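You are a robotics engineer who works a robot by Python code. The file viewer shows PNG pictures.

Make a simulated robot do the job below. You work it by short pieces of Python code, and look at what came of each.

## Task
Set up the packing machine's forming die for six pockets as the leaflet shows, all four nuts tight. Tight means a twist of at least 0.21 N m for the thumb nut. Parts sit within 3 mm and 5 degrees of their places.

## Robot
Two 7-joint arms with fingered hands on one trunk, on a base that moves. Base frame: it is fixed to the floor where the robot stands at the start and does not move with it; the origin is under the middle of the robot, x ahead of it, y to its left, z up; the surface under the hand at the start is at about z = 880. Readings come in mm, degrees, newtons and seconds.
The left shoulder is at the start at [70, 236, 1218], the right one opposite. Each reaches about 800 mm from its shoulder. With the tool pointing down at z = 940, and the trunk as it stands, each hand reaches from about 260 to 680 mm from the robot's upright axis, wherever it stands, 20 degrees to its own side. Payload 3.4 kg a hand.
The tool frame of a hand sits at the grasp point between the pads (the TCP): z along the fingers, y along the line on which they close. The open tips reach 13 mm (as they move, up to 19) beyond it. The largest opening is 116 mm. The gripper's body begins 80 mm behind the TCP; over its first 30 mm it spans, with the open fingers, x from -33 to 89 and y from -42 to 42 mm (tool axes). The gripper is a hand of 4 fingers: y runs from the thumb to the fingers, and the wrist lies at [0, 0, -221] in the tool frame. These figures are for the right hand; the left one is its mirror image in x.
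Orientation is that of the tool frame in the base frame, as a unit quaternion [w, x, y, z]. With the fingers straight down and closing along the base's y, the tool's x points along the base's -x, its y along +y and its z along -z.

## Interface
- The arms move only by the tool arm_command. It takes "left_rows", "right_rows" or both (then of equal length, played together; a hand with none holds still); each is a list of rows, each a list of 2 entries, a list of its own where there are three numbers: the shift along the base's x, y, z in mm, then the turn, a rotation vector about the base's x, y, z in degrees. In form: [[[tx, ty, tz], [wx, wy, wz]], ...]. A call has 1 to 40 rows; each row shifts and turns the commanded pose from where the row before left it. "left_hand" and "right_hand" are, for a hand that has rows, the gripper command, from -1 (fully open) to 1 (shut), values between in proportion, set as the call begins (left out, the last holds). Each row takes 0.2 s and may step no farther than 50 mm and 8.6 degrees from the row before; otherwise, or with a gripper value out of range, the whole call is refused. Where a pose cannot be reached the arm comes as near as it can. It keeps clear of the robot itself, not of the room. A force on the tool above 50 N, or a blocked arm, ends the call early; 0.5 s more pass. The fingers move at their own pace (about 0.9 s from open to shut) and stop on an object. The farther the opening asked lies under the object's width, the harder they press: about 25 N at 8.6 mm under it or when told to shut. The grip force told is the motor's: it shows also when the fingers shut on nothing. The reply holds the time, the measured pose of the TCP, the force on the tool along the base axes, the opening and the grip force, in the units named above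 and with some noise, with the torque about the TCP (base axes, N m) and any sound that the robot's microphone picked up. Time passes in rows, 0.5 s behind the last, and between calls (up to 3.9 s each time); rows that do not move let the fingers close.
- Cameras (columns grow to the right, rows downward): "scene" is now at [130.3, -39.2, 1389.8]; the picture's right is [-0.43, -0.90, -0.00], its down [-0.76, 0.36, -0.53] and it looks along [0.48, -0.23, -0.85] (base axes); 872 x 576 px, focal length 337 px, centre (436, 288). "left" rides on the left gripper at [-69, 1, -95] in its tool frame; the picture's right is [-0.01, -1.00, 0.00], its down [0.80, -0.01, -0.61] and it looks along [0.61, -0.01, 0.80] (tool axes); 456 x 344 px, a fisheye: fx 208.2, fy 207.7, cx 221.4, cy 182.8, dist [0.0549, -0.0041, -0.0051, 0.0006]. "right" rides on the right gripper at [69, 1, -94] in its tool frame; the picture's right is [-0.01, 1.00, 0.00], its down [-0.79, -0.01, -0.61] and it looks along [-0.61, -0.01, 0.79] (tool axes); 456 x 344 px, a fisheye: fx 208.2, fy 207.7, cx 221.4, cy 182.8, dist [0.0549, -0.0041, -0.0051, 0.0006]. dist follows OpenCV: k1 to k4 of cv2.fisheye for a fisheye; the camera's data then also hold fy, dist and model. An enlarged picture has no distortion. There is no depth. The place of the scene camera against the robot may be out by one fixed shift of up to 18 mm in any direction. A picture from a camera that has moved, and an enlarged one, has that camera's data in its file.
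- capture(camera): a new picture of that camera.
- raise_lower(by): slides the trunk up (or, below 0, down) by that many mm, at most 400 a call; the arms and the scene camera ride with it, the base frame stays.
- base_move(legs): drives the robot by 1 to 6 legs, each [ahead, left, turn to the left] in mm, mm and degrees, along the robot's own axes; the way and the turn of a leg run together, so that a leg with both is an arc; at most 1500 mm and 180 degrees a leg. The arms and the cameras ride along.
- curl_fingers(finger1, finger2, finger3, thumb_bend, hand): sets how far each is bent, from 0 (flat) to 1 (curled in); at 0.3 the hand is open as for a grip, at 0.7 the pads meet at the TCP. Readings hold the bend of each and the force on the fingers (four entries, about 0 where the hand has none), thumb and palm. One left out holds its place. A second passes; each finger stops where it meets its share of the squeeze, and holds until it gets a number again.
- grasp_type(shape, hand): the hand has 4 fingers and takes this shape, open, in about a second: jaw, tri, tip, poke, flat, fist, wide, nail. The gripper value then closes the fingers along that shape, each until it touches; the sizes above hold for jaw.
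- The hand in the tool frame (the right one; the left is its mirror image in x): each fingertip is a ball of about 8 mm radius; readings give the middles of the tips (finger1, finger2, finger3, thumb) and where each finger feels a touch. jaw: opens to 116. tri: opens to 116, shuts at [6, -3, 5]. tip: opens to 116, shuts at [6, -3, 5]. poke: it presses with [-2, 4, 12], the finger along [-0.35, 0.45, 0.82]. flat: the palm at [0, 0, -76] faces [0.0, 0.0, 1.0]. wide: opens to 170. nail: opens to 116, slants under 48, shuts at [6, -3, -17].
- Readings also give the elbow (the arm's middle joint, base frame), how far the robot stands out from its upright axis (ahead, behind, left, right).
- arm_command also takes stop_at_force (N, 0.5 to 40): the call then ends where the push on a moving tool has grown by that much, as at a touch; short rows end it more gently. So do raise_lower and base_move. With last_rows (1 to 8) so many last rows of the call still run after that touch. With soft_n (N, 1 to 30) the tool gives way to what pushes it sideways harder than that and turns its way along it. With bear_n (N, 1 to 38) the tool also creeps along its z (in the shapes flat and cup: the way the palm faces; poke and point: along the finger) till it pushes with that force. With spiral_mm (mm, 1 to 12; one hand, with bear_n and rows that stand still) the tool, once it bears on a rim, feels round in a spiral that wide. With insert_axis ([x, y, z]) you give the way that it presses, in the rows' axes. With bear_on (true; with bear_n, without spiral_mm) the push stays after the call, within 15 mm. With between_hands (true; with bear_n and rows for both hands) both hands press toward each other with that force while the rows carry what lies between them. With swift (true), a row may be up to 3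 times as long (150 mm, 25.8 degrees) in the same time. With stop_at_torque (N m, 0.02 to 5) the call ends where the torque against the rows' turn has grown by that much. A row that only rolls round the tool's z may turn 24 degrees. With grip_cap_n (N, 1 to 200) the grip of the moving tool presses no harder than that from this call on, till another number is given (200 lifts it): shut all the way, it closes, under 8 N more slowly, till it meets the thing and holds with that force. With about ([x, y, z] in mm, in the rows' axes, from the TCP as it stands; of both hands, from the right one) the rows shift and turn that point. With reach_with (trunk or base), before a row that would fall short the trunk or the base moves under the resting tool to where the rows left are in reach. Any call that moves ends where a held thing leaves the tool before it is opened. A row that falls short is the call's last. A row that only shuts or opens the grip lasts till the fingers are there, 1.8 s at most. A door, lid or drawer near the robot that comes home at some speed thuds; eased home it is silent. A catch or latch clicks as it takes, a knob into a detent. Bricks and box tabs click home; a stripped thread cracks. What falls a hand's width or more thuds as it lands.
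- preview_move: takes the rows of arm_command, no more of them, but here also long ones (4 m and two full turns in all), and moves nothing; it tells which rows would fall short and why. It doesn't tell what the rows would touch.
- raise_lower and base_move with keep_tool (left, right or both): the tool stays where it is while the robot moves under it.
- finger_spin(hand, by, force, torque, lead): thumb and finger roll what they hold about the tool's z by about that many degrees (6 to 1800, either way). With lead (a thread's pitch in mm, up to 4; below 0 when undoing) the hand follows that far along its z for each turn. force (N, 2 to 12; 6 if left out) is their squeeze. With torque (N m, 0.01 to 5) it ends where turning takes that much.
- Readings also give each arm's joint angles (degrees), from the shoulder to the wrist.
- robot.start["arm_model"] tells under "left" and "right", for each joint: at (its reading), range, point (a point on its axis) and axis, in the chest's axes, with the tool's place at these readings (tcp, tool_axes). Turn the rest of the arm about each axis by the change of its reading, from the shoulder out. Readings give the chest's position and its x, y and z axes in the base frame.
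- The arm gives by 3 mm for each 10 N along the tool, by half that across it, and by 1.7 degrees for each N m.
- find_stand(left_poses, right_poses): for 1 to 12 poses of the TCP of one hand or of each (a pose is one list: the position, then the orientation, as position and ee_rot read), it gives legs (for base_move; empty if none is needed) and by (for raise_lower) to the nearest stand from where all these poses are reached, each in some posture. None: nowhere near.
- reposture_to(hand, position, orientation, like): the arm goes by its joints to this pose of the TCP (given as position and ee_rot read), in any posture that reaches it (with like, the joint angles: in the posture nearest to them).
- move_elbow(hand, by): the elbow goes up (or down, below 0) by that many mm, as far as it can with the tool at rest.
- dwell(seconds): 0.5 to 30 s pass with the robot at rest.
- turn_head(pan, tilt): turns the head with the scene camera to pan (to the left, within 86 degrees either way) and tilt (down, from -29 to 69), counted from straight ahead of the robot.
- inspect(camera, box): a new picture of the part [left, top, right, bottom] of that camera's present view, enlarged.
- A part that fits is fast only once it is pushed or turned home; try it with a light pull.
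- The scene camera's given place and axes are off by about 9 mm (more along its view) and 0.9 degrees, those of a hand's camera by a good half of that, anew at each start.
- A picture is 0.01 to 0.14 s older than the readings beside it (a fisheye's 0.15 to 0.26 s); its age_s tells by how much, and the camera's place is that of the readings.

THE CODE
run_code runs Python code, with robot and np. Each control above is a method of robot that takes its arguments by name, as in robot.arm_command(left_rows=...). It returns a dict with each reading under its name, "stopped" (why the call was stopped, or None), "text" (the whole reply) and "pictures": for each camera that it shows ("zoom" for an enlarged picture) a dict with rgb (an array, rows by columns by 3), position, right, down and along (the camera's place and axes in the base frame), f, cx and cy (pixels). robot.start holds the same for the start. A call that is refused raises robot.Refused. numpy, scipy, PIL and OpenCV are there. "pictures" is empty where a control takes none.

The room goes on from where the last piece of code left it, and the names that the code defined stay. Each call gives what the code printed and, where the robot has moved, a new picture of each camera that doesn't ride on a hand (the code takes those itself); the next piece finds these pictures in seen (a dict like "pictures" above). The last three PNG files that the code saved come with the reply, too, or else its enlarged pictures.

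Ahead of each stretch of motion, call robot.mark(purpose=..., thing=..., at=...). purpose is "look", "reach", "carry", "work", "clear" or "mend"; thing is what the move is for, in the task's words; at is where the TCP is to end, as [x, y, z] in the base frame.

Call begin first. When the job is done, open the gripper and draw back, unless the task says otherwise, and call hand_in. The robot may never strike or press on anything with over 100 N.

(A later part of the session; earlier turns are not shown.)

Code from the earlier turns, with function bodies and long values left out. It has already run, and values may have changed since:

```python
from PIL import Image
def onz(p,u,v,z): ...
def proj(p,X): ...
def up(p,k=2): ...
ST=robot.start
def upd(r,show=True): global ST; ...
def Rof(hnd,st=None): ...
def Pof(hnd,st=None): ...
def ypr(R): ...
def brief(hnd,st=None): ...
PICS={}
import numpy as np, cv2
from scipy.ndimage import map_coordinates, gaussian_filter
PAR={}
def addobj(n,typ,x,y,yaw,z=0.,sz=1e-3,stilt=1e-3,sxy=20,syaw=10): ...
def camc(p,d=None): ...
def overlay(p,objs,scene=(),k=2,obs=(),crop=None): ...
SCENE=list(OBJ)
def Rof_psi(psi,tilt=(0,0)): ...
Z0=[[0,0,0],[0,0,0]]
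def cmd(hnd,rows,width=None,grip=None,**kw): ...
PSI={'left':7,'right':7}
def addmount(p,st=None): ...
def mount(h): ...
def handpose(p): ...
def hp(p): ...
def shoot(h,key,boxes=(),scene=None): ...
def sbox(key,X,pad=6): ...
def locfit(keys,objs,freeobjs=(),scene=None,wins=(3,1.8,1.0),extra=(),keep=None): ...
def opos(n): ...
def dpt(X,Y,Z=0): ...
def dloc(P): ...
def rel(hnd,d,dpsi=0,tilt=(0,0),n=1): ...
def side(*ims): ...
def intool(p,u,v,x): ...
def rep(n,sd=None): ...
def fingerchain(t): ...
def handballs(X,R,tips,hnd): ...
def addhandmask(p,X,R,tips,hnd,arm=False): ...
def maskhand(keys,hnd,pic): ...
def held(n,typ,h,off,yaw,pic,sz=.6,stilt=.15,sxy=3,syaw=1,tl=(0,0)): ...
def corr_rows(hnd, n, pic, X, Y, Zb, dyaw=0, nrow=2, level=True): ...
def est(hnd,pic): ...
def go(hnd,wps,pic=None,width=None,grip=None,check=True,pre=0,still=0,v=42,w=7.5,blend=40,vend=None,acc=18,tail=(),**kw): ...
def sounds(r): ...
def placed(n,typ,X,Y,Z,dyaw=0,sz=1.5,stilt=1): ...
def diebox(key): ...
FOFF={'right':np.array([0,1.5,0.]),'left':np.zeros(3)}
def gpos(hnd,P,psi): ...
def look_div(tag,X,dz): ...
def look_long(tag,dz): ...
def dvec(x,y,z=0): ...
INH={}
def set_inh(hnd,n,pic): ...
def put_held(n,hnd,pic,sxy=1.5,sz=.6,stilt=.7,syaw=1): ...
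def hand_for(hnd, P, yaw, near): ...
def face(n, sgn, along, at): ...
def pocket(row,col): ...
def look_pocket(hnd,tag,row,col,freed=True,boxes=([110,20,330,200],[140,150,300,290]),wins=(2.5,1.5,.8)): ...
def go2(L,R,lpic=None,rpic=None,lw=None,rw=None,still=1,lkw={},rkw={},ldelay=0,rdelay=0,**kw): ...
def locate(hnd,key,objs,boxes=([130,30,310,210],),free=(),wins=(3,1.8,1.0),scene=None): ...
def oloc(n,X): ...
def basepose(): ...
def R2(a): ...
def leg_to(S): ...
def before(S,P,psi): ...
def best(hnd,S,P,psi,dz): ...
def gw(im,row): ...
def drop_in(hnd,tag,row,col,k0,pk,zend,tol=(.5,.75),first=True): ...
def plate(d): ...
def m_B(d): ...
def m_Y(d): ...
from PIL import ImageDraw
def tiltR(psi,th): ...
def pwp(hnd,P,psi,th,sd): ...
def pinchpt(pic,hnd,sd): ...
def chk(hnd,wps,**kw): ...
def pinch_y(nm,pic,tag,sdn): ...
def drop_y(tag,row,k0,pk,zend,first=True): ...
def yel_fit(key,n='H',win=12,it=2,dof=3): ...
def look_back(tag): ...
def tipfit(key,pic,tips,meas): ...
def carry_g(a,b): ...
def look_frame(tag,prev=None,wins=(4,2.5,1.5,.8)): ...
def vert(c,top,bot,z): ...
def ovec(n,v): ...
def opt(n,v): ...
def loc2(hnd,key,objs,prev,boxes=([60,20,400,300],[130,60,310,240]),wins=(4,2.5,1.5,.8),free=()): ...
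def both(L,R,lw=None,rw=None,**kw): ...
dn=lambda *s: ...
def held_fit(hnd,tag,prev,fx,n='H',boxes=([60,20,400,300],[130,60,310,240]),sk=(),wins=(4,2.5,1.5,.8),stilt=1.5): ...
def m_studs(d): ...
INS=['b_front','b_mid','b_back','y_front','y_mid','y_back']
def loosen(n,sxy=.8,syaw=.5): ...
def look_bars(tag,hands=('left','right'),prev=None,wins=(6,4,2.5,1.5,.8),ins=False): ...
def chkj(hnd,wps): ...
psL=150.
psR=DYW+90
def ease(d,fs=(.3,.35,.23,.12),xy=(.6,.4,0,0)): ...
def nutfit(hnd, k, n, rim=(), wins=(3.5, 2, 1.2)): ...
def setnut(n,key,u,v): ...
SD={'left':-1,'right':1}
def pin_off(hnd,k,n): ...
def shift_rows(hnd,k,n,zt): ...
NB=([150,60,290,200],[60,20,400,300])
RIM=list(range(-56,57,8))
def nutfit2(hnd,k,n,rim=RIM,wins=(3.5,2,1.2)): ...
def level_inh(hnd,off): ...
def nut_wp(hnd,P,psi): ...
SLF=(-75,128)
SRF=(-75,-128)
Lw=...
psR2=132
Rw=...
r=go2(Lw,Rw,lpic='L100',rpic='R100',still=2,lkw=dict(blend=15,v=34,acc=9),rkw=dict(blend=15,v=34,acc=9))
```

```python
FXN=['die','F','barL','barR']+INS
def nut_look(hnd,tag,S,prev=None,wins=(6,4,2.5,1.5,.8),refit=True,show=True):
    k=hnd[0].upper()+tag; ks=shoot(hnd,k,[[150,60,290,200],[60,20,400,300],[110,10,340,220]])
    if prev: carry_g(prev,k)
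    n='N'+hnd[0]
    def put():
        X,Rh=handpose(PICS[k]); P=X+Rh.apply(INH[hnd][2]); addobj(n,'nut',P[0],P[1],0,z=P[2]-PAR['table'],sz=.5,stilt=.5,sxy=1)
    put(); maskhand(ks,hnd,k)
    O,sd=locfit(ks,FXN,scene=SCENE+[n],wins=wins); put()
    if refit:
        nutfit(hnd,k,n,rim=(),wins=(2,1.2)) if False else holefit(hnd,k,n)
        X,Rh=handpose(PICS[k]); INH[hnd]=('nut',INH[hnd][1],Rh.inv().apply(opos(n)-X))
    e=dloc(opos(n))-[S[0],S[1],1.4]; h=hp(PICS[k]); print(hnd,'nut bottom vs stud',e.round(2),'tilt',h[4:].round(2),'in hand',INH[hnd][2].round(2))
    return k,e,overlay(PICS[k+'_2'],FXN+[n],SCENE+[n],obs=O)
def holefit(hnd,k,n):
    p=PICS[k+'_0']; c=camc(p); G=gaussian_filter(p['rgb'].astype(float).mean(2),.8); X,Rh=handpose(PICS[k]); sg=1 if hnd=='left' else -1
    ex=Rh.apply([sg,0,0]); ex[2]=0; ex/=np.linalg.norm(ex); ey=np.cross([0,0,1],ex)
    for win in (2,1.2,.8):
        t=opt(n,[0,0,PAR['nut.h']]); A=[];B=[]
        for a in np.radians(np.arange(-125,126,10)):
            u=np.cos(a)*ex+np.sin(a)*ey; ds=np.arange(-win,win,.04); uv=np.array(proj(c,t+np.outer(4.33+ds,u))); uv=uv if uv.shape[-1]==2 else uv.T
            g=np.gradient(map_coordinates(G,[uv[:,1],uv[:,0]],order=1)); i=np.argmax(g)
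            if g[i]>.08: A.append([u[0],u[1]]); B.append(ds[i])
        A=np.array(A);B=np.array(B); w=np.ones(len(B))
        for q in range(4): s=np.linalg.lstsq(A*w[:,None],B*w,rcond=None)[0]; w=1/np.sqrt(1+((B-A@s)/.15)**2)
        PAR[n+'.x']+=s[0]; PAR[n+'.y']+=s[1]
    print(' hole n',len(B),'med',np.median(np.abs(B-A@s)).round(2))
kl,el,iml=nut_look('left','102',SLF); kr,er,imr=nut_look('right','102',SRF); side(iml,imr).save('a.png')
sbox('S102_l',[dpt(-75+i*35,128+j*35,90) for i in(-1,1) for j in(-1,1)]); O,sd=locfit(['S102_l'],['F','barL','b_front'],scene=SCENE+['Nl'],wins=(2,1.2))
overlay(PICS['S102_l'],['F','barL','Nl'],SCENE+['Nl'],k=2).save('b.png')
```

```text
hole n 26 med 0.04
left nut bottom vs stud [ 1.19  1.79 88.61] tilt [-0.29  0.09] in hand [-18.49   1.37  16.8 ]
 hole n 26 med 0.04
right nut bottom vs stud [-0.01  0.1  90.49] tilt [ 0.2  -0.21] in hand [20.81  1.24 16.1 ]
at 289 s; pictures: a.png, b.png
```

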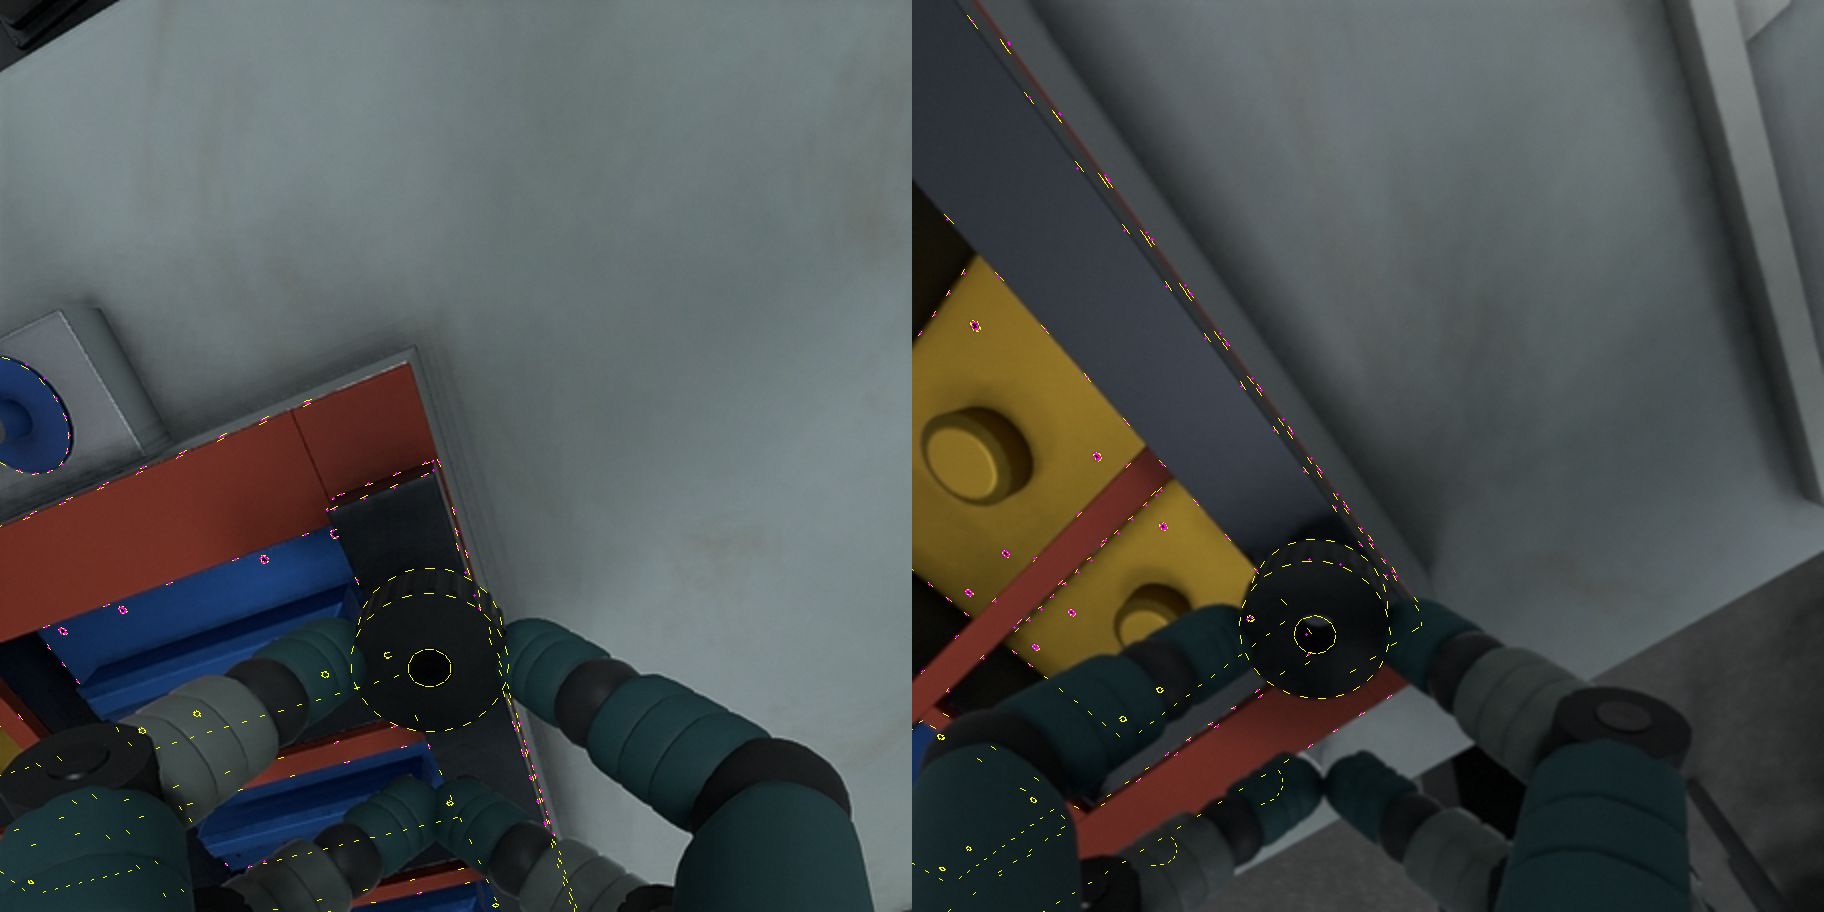

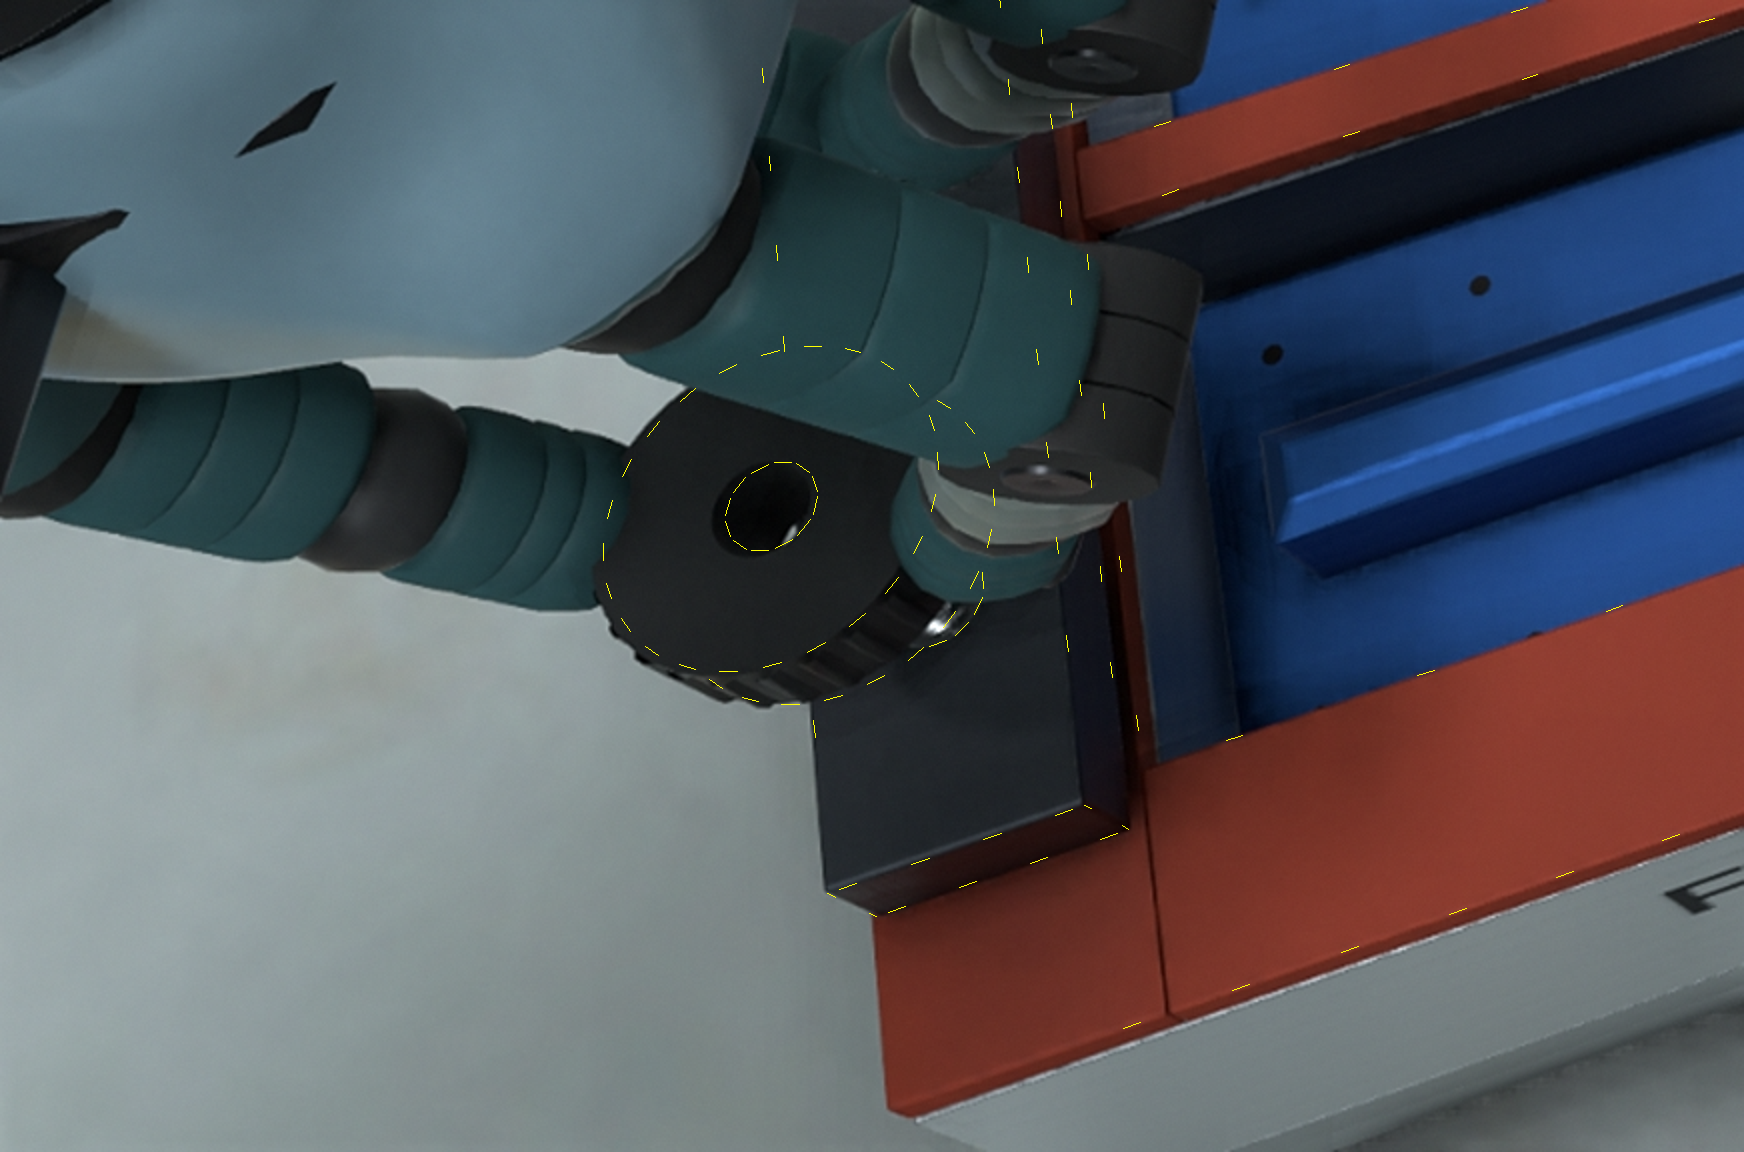

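```python
cS=camc(PICS['S102_l']); cH=camc(PICS['L102_0'])
def P2(c,X):
    uv=np.array(proj(c,np.atleast_2d(X))); return (uv if uv.shape[-1]==2 else uv.T)
def circfit(p,c,cen,rad,angs,win=1.5,sign=1):
    G=gaussian_filter(p['rgb'].astype(float).mean(2),.8); cen=np.array(cen,float)
    for w_ in (win,win*.6,win*.4):
        A=[];B=[]
        for a in np.radians(angs):
            u=np.array([np.cos(a),np.sin(a),0]); ds=np.arange(-w_,w_,.03); uv=P2(c,cen+np.outer(rad+ds,u)); g=sign*np.gradient(map_coordinates(G,[uv[:,1],uv[:,0]],order=1)); i=np.argmax(g)
            if g[i]>.05: A.append([u[0],u[1],1]); B.append(ds[i])
        A=np.array(A);B=np.array(B); w=np.ones(len(B))
        for q in range(5): s=np.linalg.lstsq(A*w[:,None],B*w,rcond=None)[0]; w=1/np.sqrt(1+((B-A@s)/.12)**2)
        cen[:2]+=s[:2]; rad+=s[2]
    return cen,rad,len(B),np.median(np.abs(B-A@s))
top=opt('Nl',[0,0,PAR['nut.h']])
cs,rs,n_,m_=circfit(PICS['S102_l'],cS,top,4.33,np.arange(0,360,10)); print(cs-top,rs,n_,m_)
ch,rh,n_,m_=circfit(PICS['L102_0'],cH,top,4.33,np.arange(0,360,10)); print(ch-top,rh,n_,m_)
def tri2(c1,X1,c2,X2):
    d1=X1-c1['position']; d1/=np.linalg.norm(d1); d2=X2-c2['position']; d2/=np.linalg.norm(d2)
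    t=np.linalg.lstsq(np.c_[d1,-d2],c2['position']-c1['position'],rcond=None)[0]; a=c1['position']+t[0]*d1; b=c2['position']+t[1]*d2; return a,b
a,b=tri2(cH,ch,cS,cs); print('top by triangulation',dloc(a),dloc(b),'model',dloc(top))
im=up(PICS['L102_0'],3); dr=ImageDraw.Draw(im); th=np.radians(np.arange(0,360,4))
for dz,col,rr in ((0,'yellow',15),(-12,'red',15),(-14,'cyan',15),(0,'yellow',4.33),(-12,'red',4.33)):
    for u,v in P2(cH,a+np.c_[rr*np.cos(th),rr*np.sin(th),dz+0*th]): dr.ellipse([3*u+1-1,3*v+1-1,3*u+1+1,3*v+1+1],fill=col)
im=im.crop((380,600,1000,1250)).resize((1240,1300),Image.BICUBIC); Image.fromarray(np.clip(np.array(im).astype(float)*2.5,0,255).astype(np.uint8)).save('a.png')
```

```text
[0.43 1.01 0.  ] 4.311801035106095 36 0.060068828065539384
[-0.05  0.02  0.  ] 4.370824356248204 36 0.03150478636737708
top by triangulation [-74.68 130.11 103.91] [-74.32 130.17 104.09] model [-73.81 129.79 102.39]
at 289 s; pictures: a.png
```

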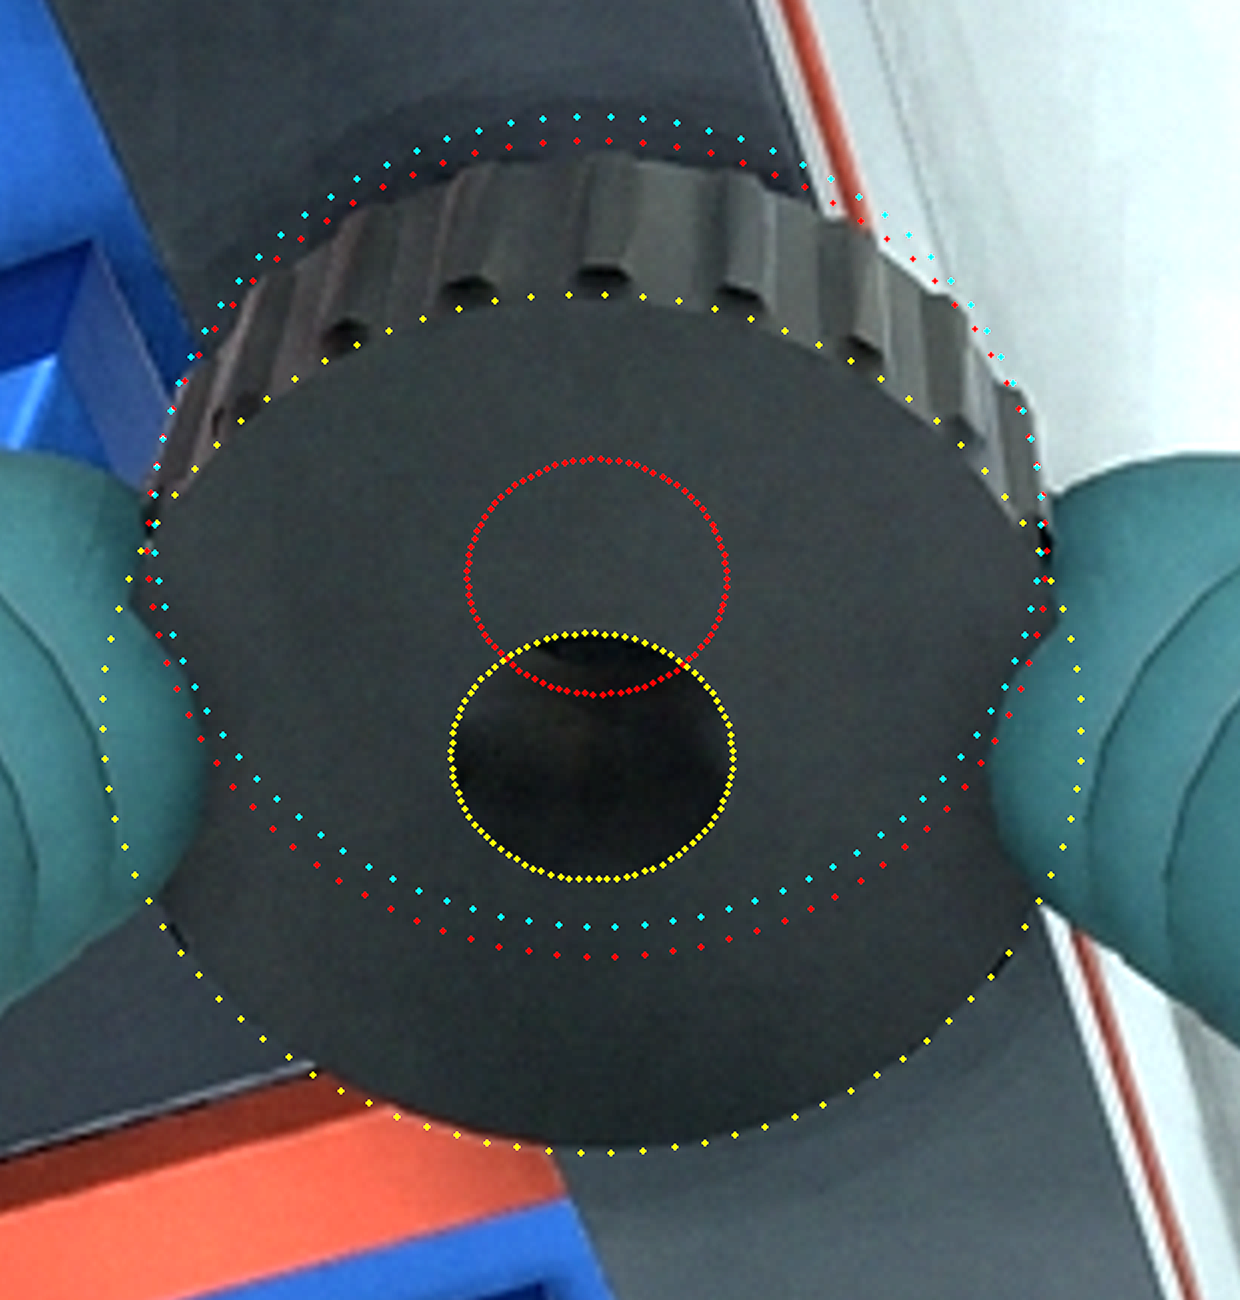

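```python
def rimr(hnd,k,n):
    p=PICS[k+'_0']; c=camc(p); X,Rh=handpose(PICS[k]); sg=1 if hnd=='left' else -1; ex=Rh.apply([sg,0,0]); a0=np.degrees(np.arctan2(ex[1],ex[0])); top=opt(n,[0,0,PAR['nut.h']])
    ch,rh,_,_=circfit(p,c,top,4.33,a0+np.arange(-120,121,8)); G=gaussian_filter(p['rgb'].astype(float).mean(2),.8); rs=[]
    for a in np.radians(a0+np.arange(-45,46,3)):
        u=np.array([np.cos(a),np.sin(a),0]); ds=np.arange(-1.2,1.2,.03); uv=P2(c,ch+np.outer(14.7+ds,u)); g=np.abs(np.gradient(map_coordinates(G,[uv[:,1],uv[:,0]],order=1))); i=np.argmax(g)
        if g[i]>.3: rs.append(14.7+ds[i])
    print(hnd,'hole r %.2f rim r %.2f n %d'%(rh,np.median(rs),len(rs)),'top in tool',Rh.inv().apply(ch-X).round(2)); return np.median(rs)
rl=rimr('left','L102','Nl'); rr=rimr('right','R102','Nr')
level_inh('left',[-19.2,1.37,15.4])
X,Rh=handpose(PICS['L102']); e=dloc(X+Rh.apply(INH['left'][2]))-[SLF[0],SLF[1],1.4]; print(e)
d=dvec(-e[0]*.85,-e[1]*.85,85.8-e[2])
r=cmd('left',[[(d*f).tolist(),[.15*f,-.05*f,0]] for f in (.6,.4)]+[Z0]*2)
kl,el,iml=nut_look('left','103',SLF,prev='L102',wins=(4,2.5,1.5,.8))
sbox('S103_l',[dpt(-75+i*35,128+j*35,90) for i in(-1,1) for j in(-1,1)]); O,sd=locfit(['S103_l'],['F','barL','b_front'],scene=SCENE+['Nl'],wins=(2,1.2))
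cs,rs,n_,m_=circfit(PICS['S103_l'],camc(PICS['S103_l']),opt('Nl',[0,0,PAR['nut.h']]),4.33,np.arange(0,360,10)); print('scene says top at',dloc(cs)-[*SLF,0],rs,m_)
side(iml,overlay(PICS['S103_l'],['F','barL','Nl'],SCENE+['Nl'],k=1)).save('a.png')
```

```text
left hole r 4.37 rim r 15.06 n 30 top in tool [-18.54   1.47   4.42]
right hole r 4.30 rim r 14.96 n 30 top in tool [20.75  1.16  3.73]
[ 0.52  2.03 90.01]
left t=290.1 stop=None p=[340.1 -90.5 982.2] psi=150.0 tilt=[-0.11  0.03] F=[0.4, 0.6, -0.3] T=[0.0, 0.01, 0.0] w=20.4 g=18.1
   q=[88.0, 50.8, -100.8, 129.6, -99.0, 81.2, 146.4] elbow=[290.4, 206.8, 1257.4] ff=[16.6, 0.0, 0.0, 0.0, 16.7, 0.0]
 hole n 26 med 0.04
left nut bottom vs stud [ 0.3   0.49 86.49] tilt [-0.27  0.14] in hand [-19.48   1.1   15.4 ]
scene says top at [  0.89   0.29 100.27] 4.264603186387614 0.09712269271852382
at 290 s; pictures: scene, a.png
```

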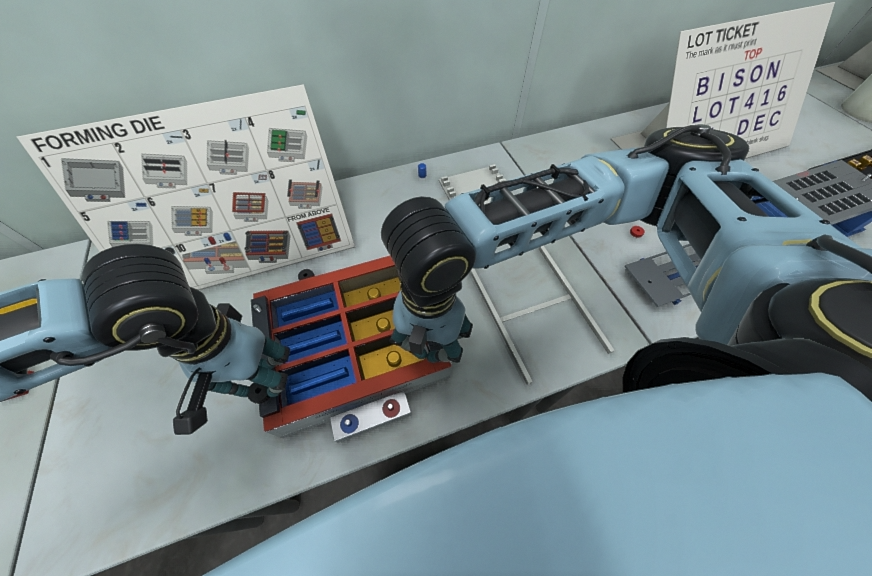

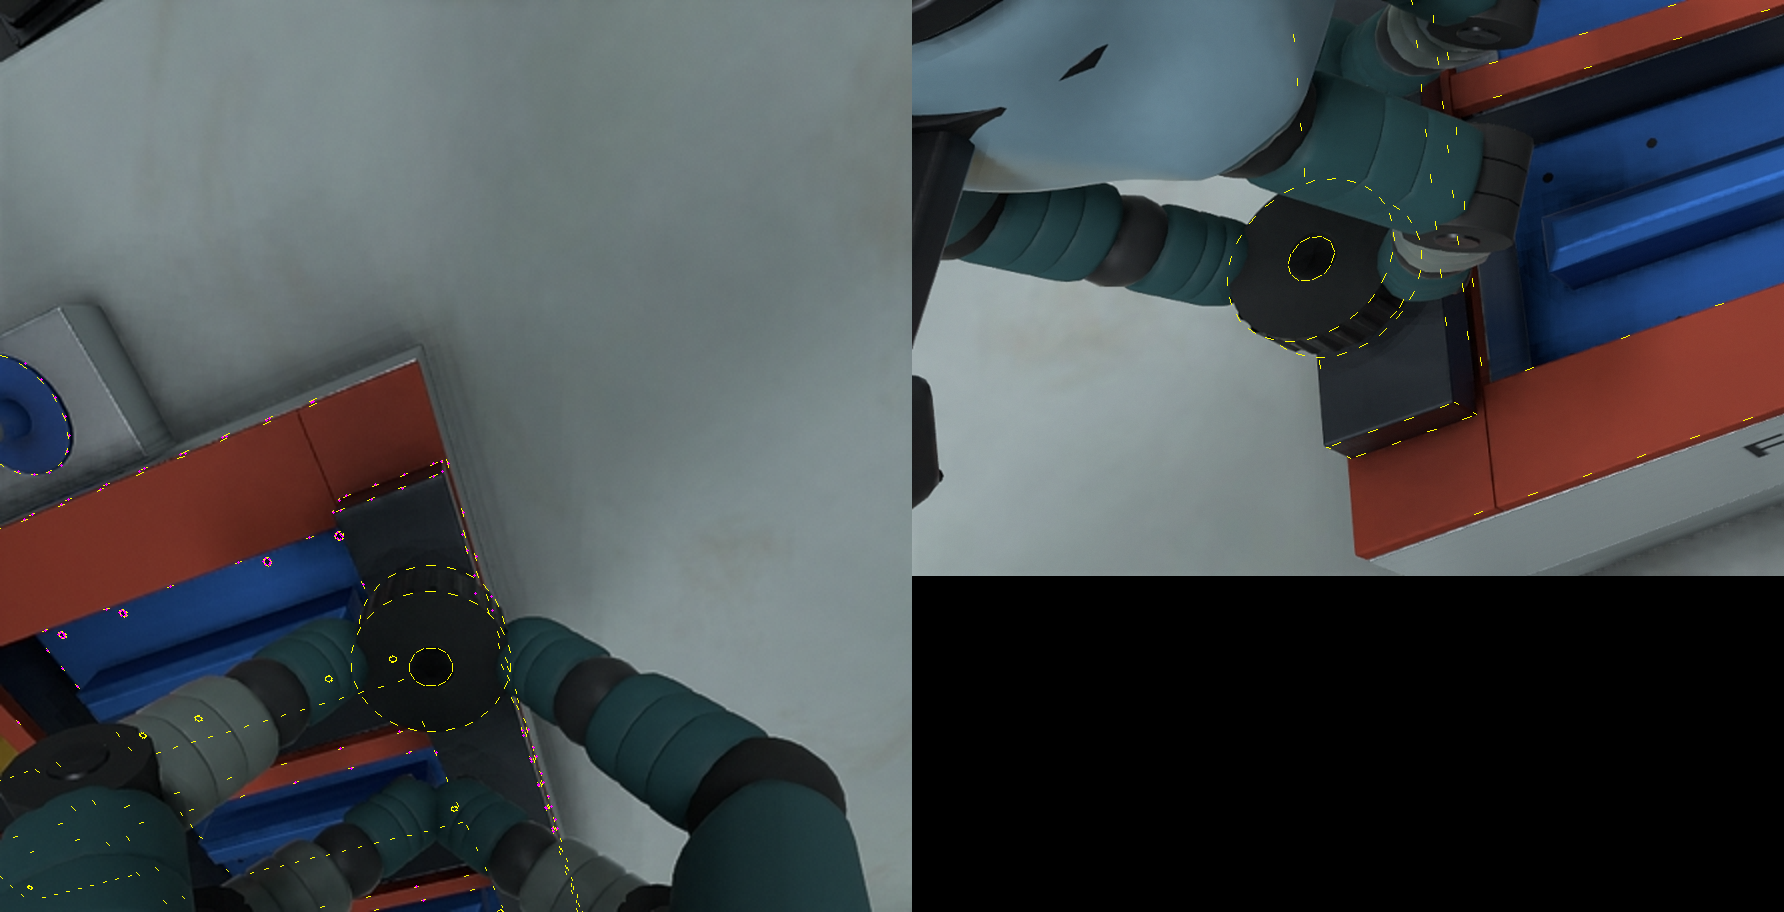

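```python
z0=Pof('left')[2]
r=cmd('left',rel('left',dvec(-.5,-.4,-.5))+dn(*[.8]*9),stop_at_force=2.5); print(r['stopped'], 'went down',z0-Pof('left')[2])
kl,el,iml=nut_look('left','104',SLF,prev='L103',wins=(4,2.5,1.5,.8))
sbox('S104_l',[dpt(-75+i*35,128+j*35,90) for i in(-1,1) for j in(-1,1)]); O,sd=locfit(['S104_l'],['F','barL','b_front'],scene=SCENE+['Nl'],wins=(2,1.2))
side(up(PICS['L104_0'],2),overlay(PICS['S104_l'],['F','barL','Nl'],SCENE+['Nl'],k=1)).save('a.png')
```

```text
left t=293.1 stop=stopped in row 10 (left hand): the force on the tool changed by as much as was asked; the commanded pose now lies on the row's line, as far along as the tool got p=[339.8 -90.2 976. ] psi=149.9 tilt=[-0.11  0.03] F=[0.3, 0.0, -1.4] T=[0.03, -0.02, -0.02] w=20.2 g=18.3
   q=[87.2, 50.7, -101.4, 129.5, -100.3, 80.6, 146.6] elbow=[290.2, 208.7, 1252.7] ff=[16.1, 0.0, 0.0, 0.1, 16.9, 0.0]
stopped in row 10 (left hand): the force on the tool changed by as much as was asked; the commanded pose now lies on the row's line, as far along as the tool got went down 6.2000000000000455
 hole n 25 med 0.26
left nut bottom vs stud [-3.33  0.94 79.54] tilt [-0.25  0.09] in hand [-22.27   1.32  15.4 ]
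at 293 s; pictures: scene, a.png
```

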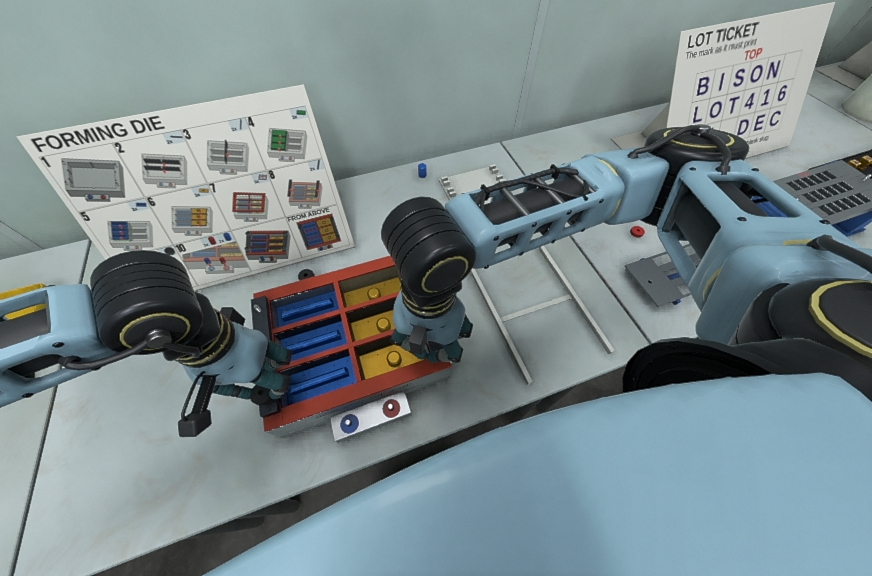

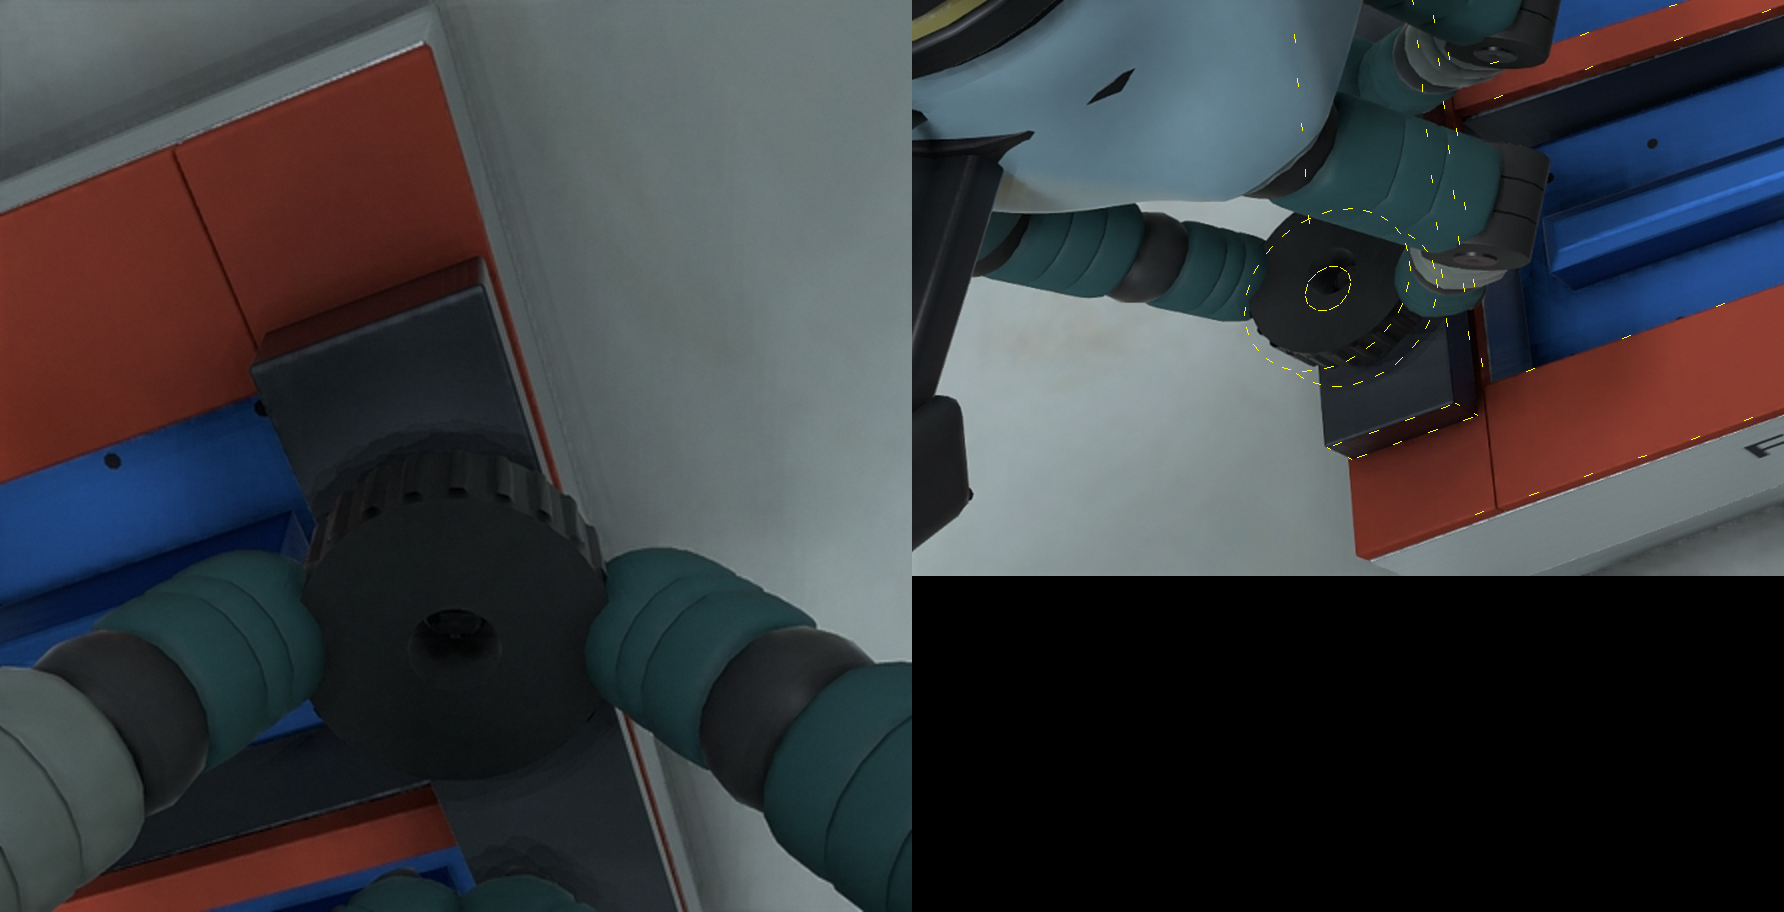

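```python
level_inh('left',[-19.4,1.1,15.4])
AX={'left':np.array([-19.2,.5,0]),'right':np.array([19.6,0,0])}   # the nut's axis in the true tool frame
def about(hnd): return Rof(hnd).apply(AX[hnd]).tolist()
def turn_rows(deg,step=8.4,dz=0.,ramp=True):
    n=int(np.ceil(abs(deg)/step))+(1 if ramp else 0); w=np.ones(n)
    if ramp: w[0]=w[-1]=.5
    w/=w.sum(); return [[[0,0,dz*x],[0,0,deg*x]] for x in w]
def axpt(hnd): return Pof(hnd)+Rof(hnd).apply(AX[hnd])
def trep(hnd):
    F=np.array(ST.get(hnd+'_mean force',ST[hnd+'_contact_force'])); T=np.array(ST[hnd+'_wrist_torque']); a=Rof(hnd).apply(AX[hnd])/1000; Ft=np.array(ST[hnd+'_contact_force'])
    print('   axis',axpt(hnd).round(1),'F',F,'Tz about the nut %.3f'%(T[2]-np.cross(a,F)[2]))
robot.mark(purpose='work',thing='thumb nut',at=[float(v) for v in Pof('left')-[0,0,6]])
trep('left'); A0=axpt('left')
r=cmd('left',turn_rows(-150)+[Z0]*2,about=about('left'),bear_n=3,stop_at_torque=.3); PSI['left']=ypr(Rof('left'))[0]; trep('left'); print(r['text'][-700:])
ks=shoot('left','L105',[[150,60,290,200]]); sbox('S105_l',[dpt(-75+i*35,128+j*35,90) for i in(-1,1) for j in(-1,1)])
side(up(PICS['L105_0'],2),up(PICS['S105_l'],1)).save('a.png')
```

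```text
axis [322.9 -81.  976. ] F [ 0.3  0.  -1.4] Tz about the nut -0.017
left t=297.9 stop=None p=[303.7 -82.  974.9] psi=0.1 tilt=[-0.23 -0.23] F=[3.7, -2.2, 3.4] T=[-0.04, -0.07, -0.01] w=21.0 g=18.2
   q=[89.6, 53.4, -105.8, 137.5, -102.5, 79.2, 2.2] elbow=[279.5, 218.8, 1256.1] ff=[18.3, 0.1, 0.1, 0.1, 19.0, 0.1]
   axis [322.9 -81.5 975. ] F [ 2.25 -0.95  2.87] Tz about the nut 0.009

right_bend: [0.62, 0.71, 0.71, 0.62]
right_finger forces: [7.9, 0.1, 0.1, 0.0, 8.1, 0.0]
right_fingertips: [[19.0, 19.4, 5.0], [-18.9, 7.6, 1.1], [-19.2, -8.2, 0.5], [19.5, -19.1, 3.5]]
right_touch: [[20.2, 14.5, 5.0], -, -, [21.0, -14.0, 4.7]]
right_joint angles: [69.0, 42.3, -84.1, 136.7, 72.9, -95.2, -136.0]
right_elbow: [206.4, -619.9, 1192.0]
left joints allow a turn about the tool's z of: [170.0, -170.0]
trunk travel left (down, up): [-774.0, 166.0]
robot x, y, heading: [-26.2, -192.1, -6.9]
stands out: [408.0, 263.0, 506.0, 462.0]
chest position: [-19.7, -189.3, 1268.0]
chest axes: [[0.993, -0.1183, -0.0028], [0.1183, 0.993, 0.0], [0.0028, -0.0003, 1.0]]
head pan, tilt: [-25.4, 57.7]
at 298 s; pictures: scene, a.png
```

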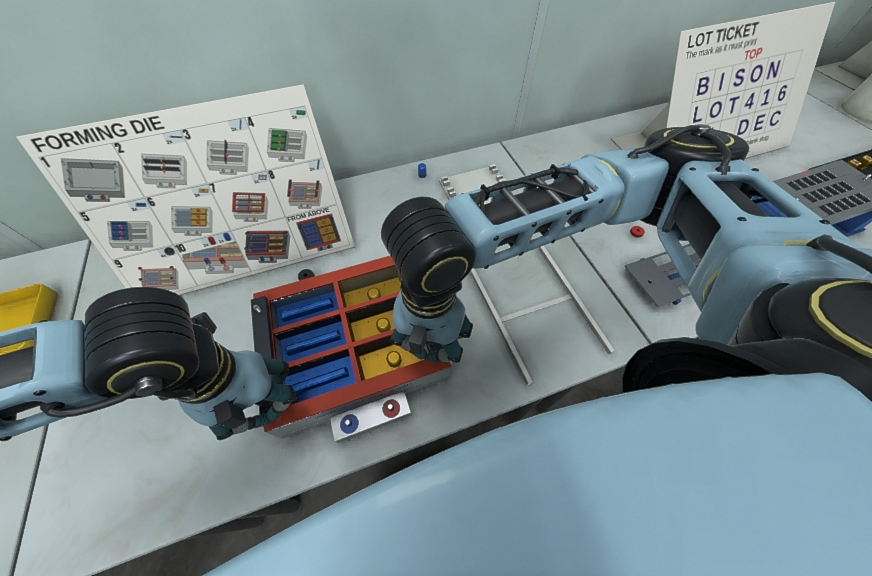

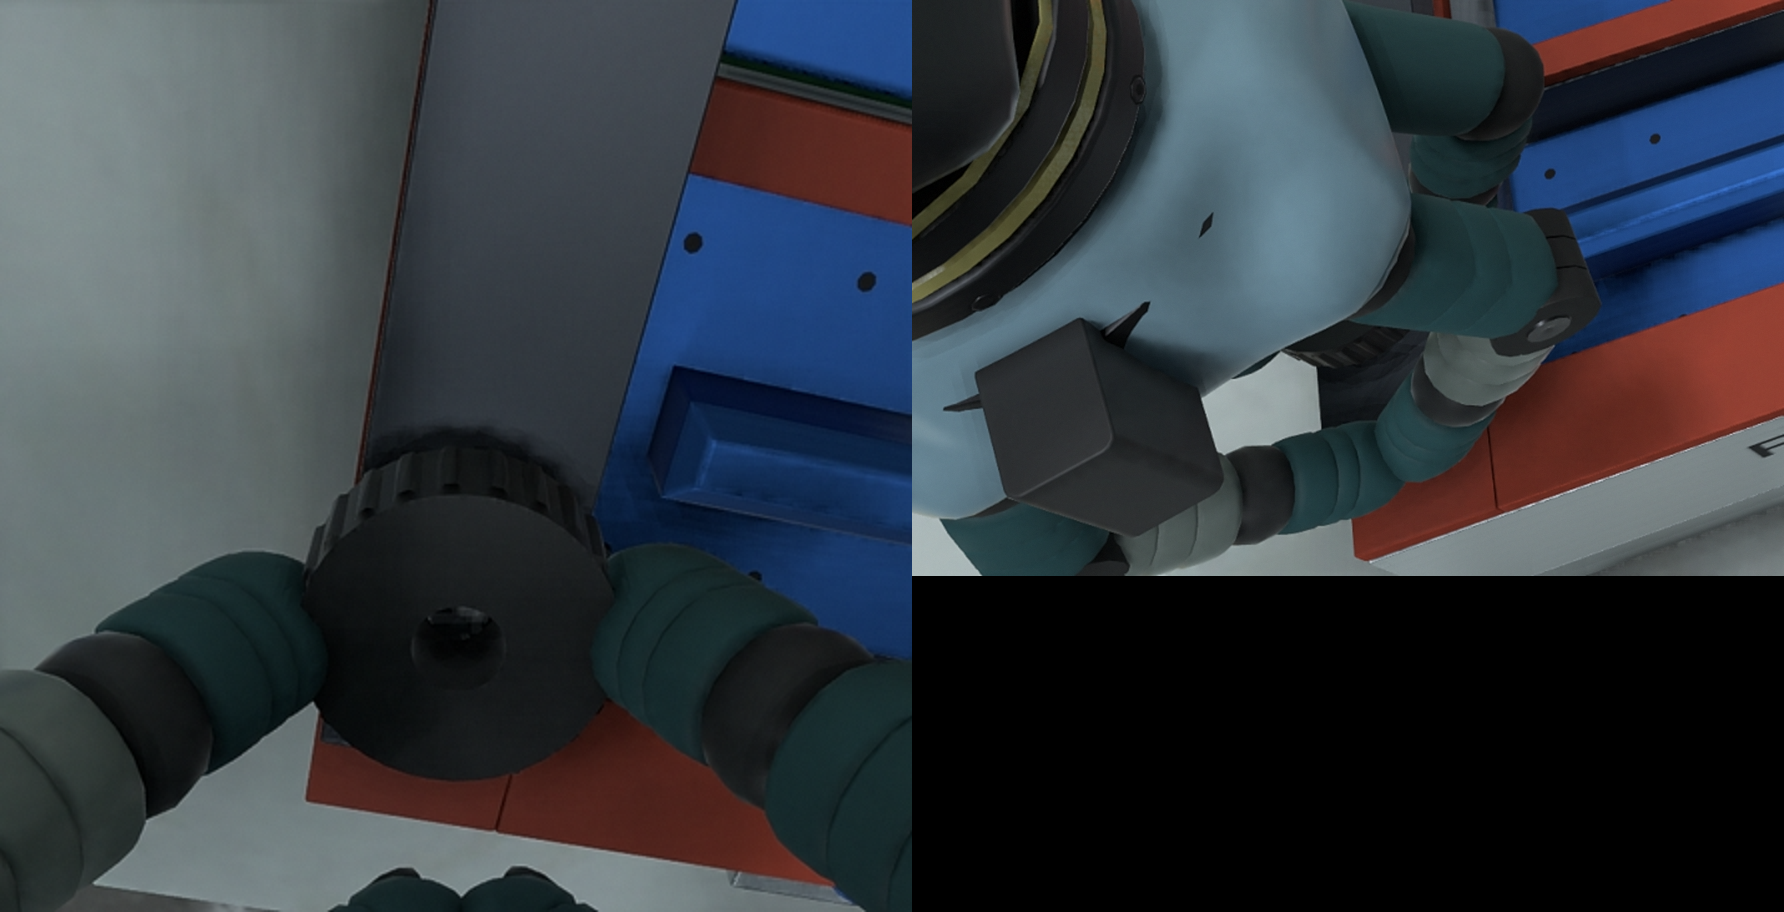

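```python
t0=ST['clock']; P0=Pof('left').copy()
r=upd(robot.finger_spin(hand='left',by=60,force=6,torque=.1,lead=1.25)); brief('left'); sounds(r); print(r['stopped']); print(r['text'][:1300]); print([k for k in r if not k.startswith(('left','right'))])
ks=shoot('left','L106',[[150,60,290,200]]); side(up(PICS['L106_0'],2),up(PICS['L106'],2)).save('a.png')
```

```text
left t=311.2 stop=the twist at the wrist rose to the torque asked for p=[303.8 -78.4 976.5] psi=-23.5 tilt=[0.05 0.22] F=[2.4, 2.6, 0.0] T=[0.0, 0.02, 0.05] w=32.0 g=0.1
   q=[89.3, 53.7, -105.1, 137.1, -101.8, 79.8, -22.1] elbow=[280.9, 218.3, 1259.3] ff=[3.1, 0.1, 0.0, 0.0, 0.0, 0.1]
   >> fingers rolled: 24.0
   >> strokes: 2
   >> stopped: the twist at the wrist rose to the torque asked for
the twist at the wrist rose to the torque asked for
clock: 311.2
left_position: [303.8, -78.4, 976.5]
left_ee_rot: [-0.002, 0.204, 0.979, 0.0]
left_contact_force: [2.4, 2.6, 0.0]
left_mean force: [-0.23, 1.16, 0.15]
left_wrist_torque: [0.0, 0.02, 0.05]
left_width: 32.0
left_gripper_force: 0.1
left_shape: tip
left_bend: [0.58, 0.6, 0.6, 0.59]
left_finger forces: [3.1, 0.1, 0.0, 0.0, 0.0, 0.1]
left_fingertips: [[-19.2, 25.0, 5.6], [19.3, 22.3, 4.5], [18.6, -22.0, 3.9], [-19.4, -23.3, 4.0]]
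left_touch: [[-17.9, 18.8, 5.7], -, -, -]
left_joint angles: [89.3, 53.7, -105.1, 137.1, -101.8, 79.8, -22.1]
left_elbow: [280.9, 218.3, 1259.3]
right_position: [257.1, -317.0, 989.0]
right_ee_rot: [-0.002, 0.913, -0.407, 0.0]
right_contact_force: [0.4, -0.7, -0.2]
right_mean force: [0.09, -0.04, -0.18]
right_wrist_torque: [-0.01, 0.01, -0.02]
right_width: 21.0
right_gripper_force: 8.1
right_shape: jaw
right_bend: [0.62, 0.71, 0.71, 0.62]
right_finger forces: [8.1, 0.1, 0.0, 0.0, 7.9, 0.0]
right_fingertips: [[19.0, 19.4, 5.0], [-18.9, 7.6, 1.1], [-19.2, -8.2, 0.5], [17.3, -19.5, 4.6]]
right_touch: [[20.6, 15.0, 4.7], -, -, [19.9, -14.3, 4.0]]
right_joint angles: [69.0, 42.3, -84.1, 136.7, 72.9, -95.2, -136.0]
right_elbow: [206.4, -619.9, 1192.0]
trunk travel left (down, up): [-774.0, 166.0]
robot x, y, heading: [-26.2, -192.0, -6.9]
stands out: [4
['stopped', 'text', 'clock', 'trunk travel left (down, up)', 'robot x, y, heading', 'stands out', 'chest position', 'chest axes', 'head pan, tilt', 'fingers rolled', 'strokes', 'pictures']
at 311 s; pictures: scene, a.png
```

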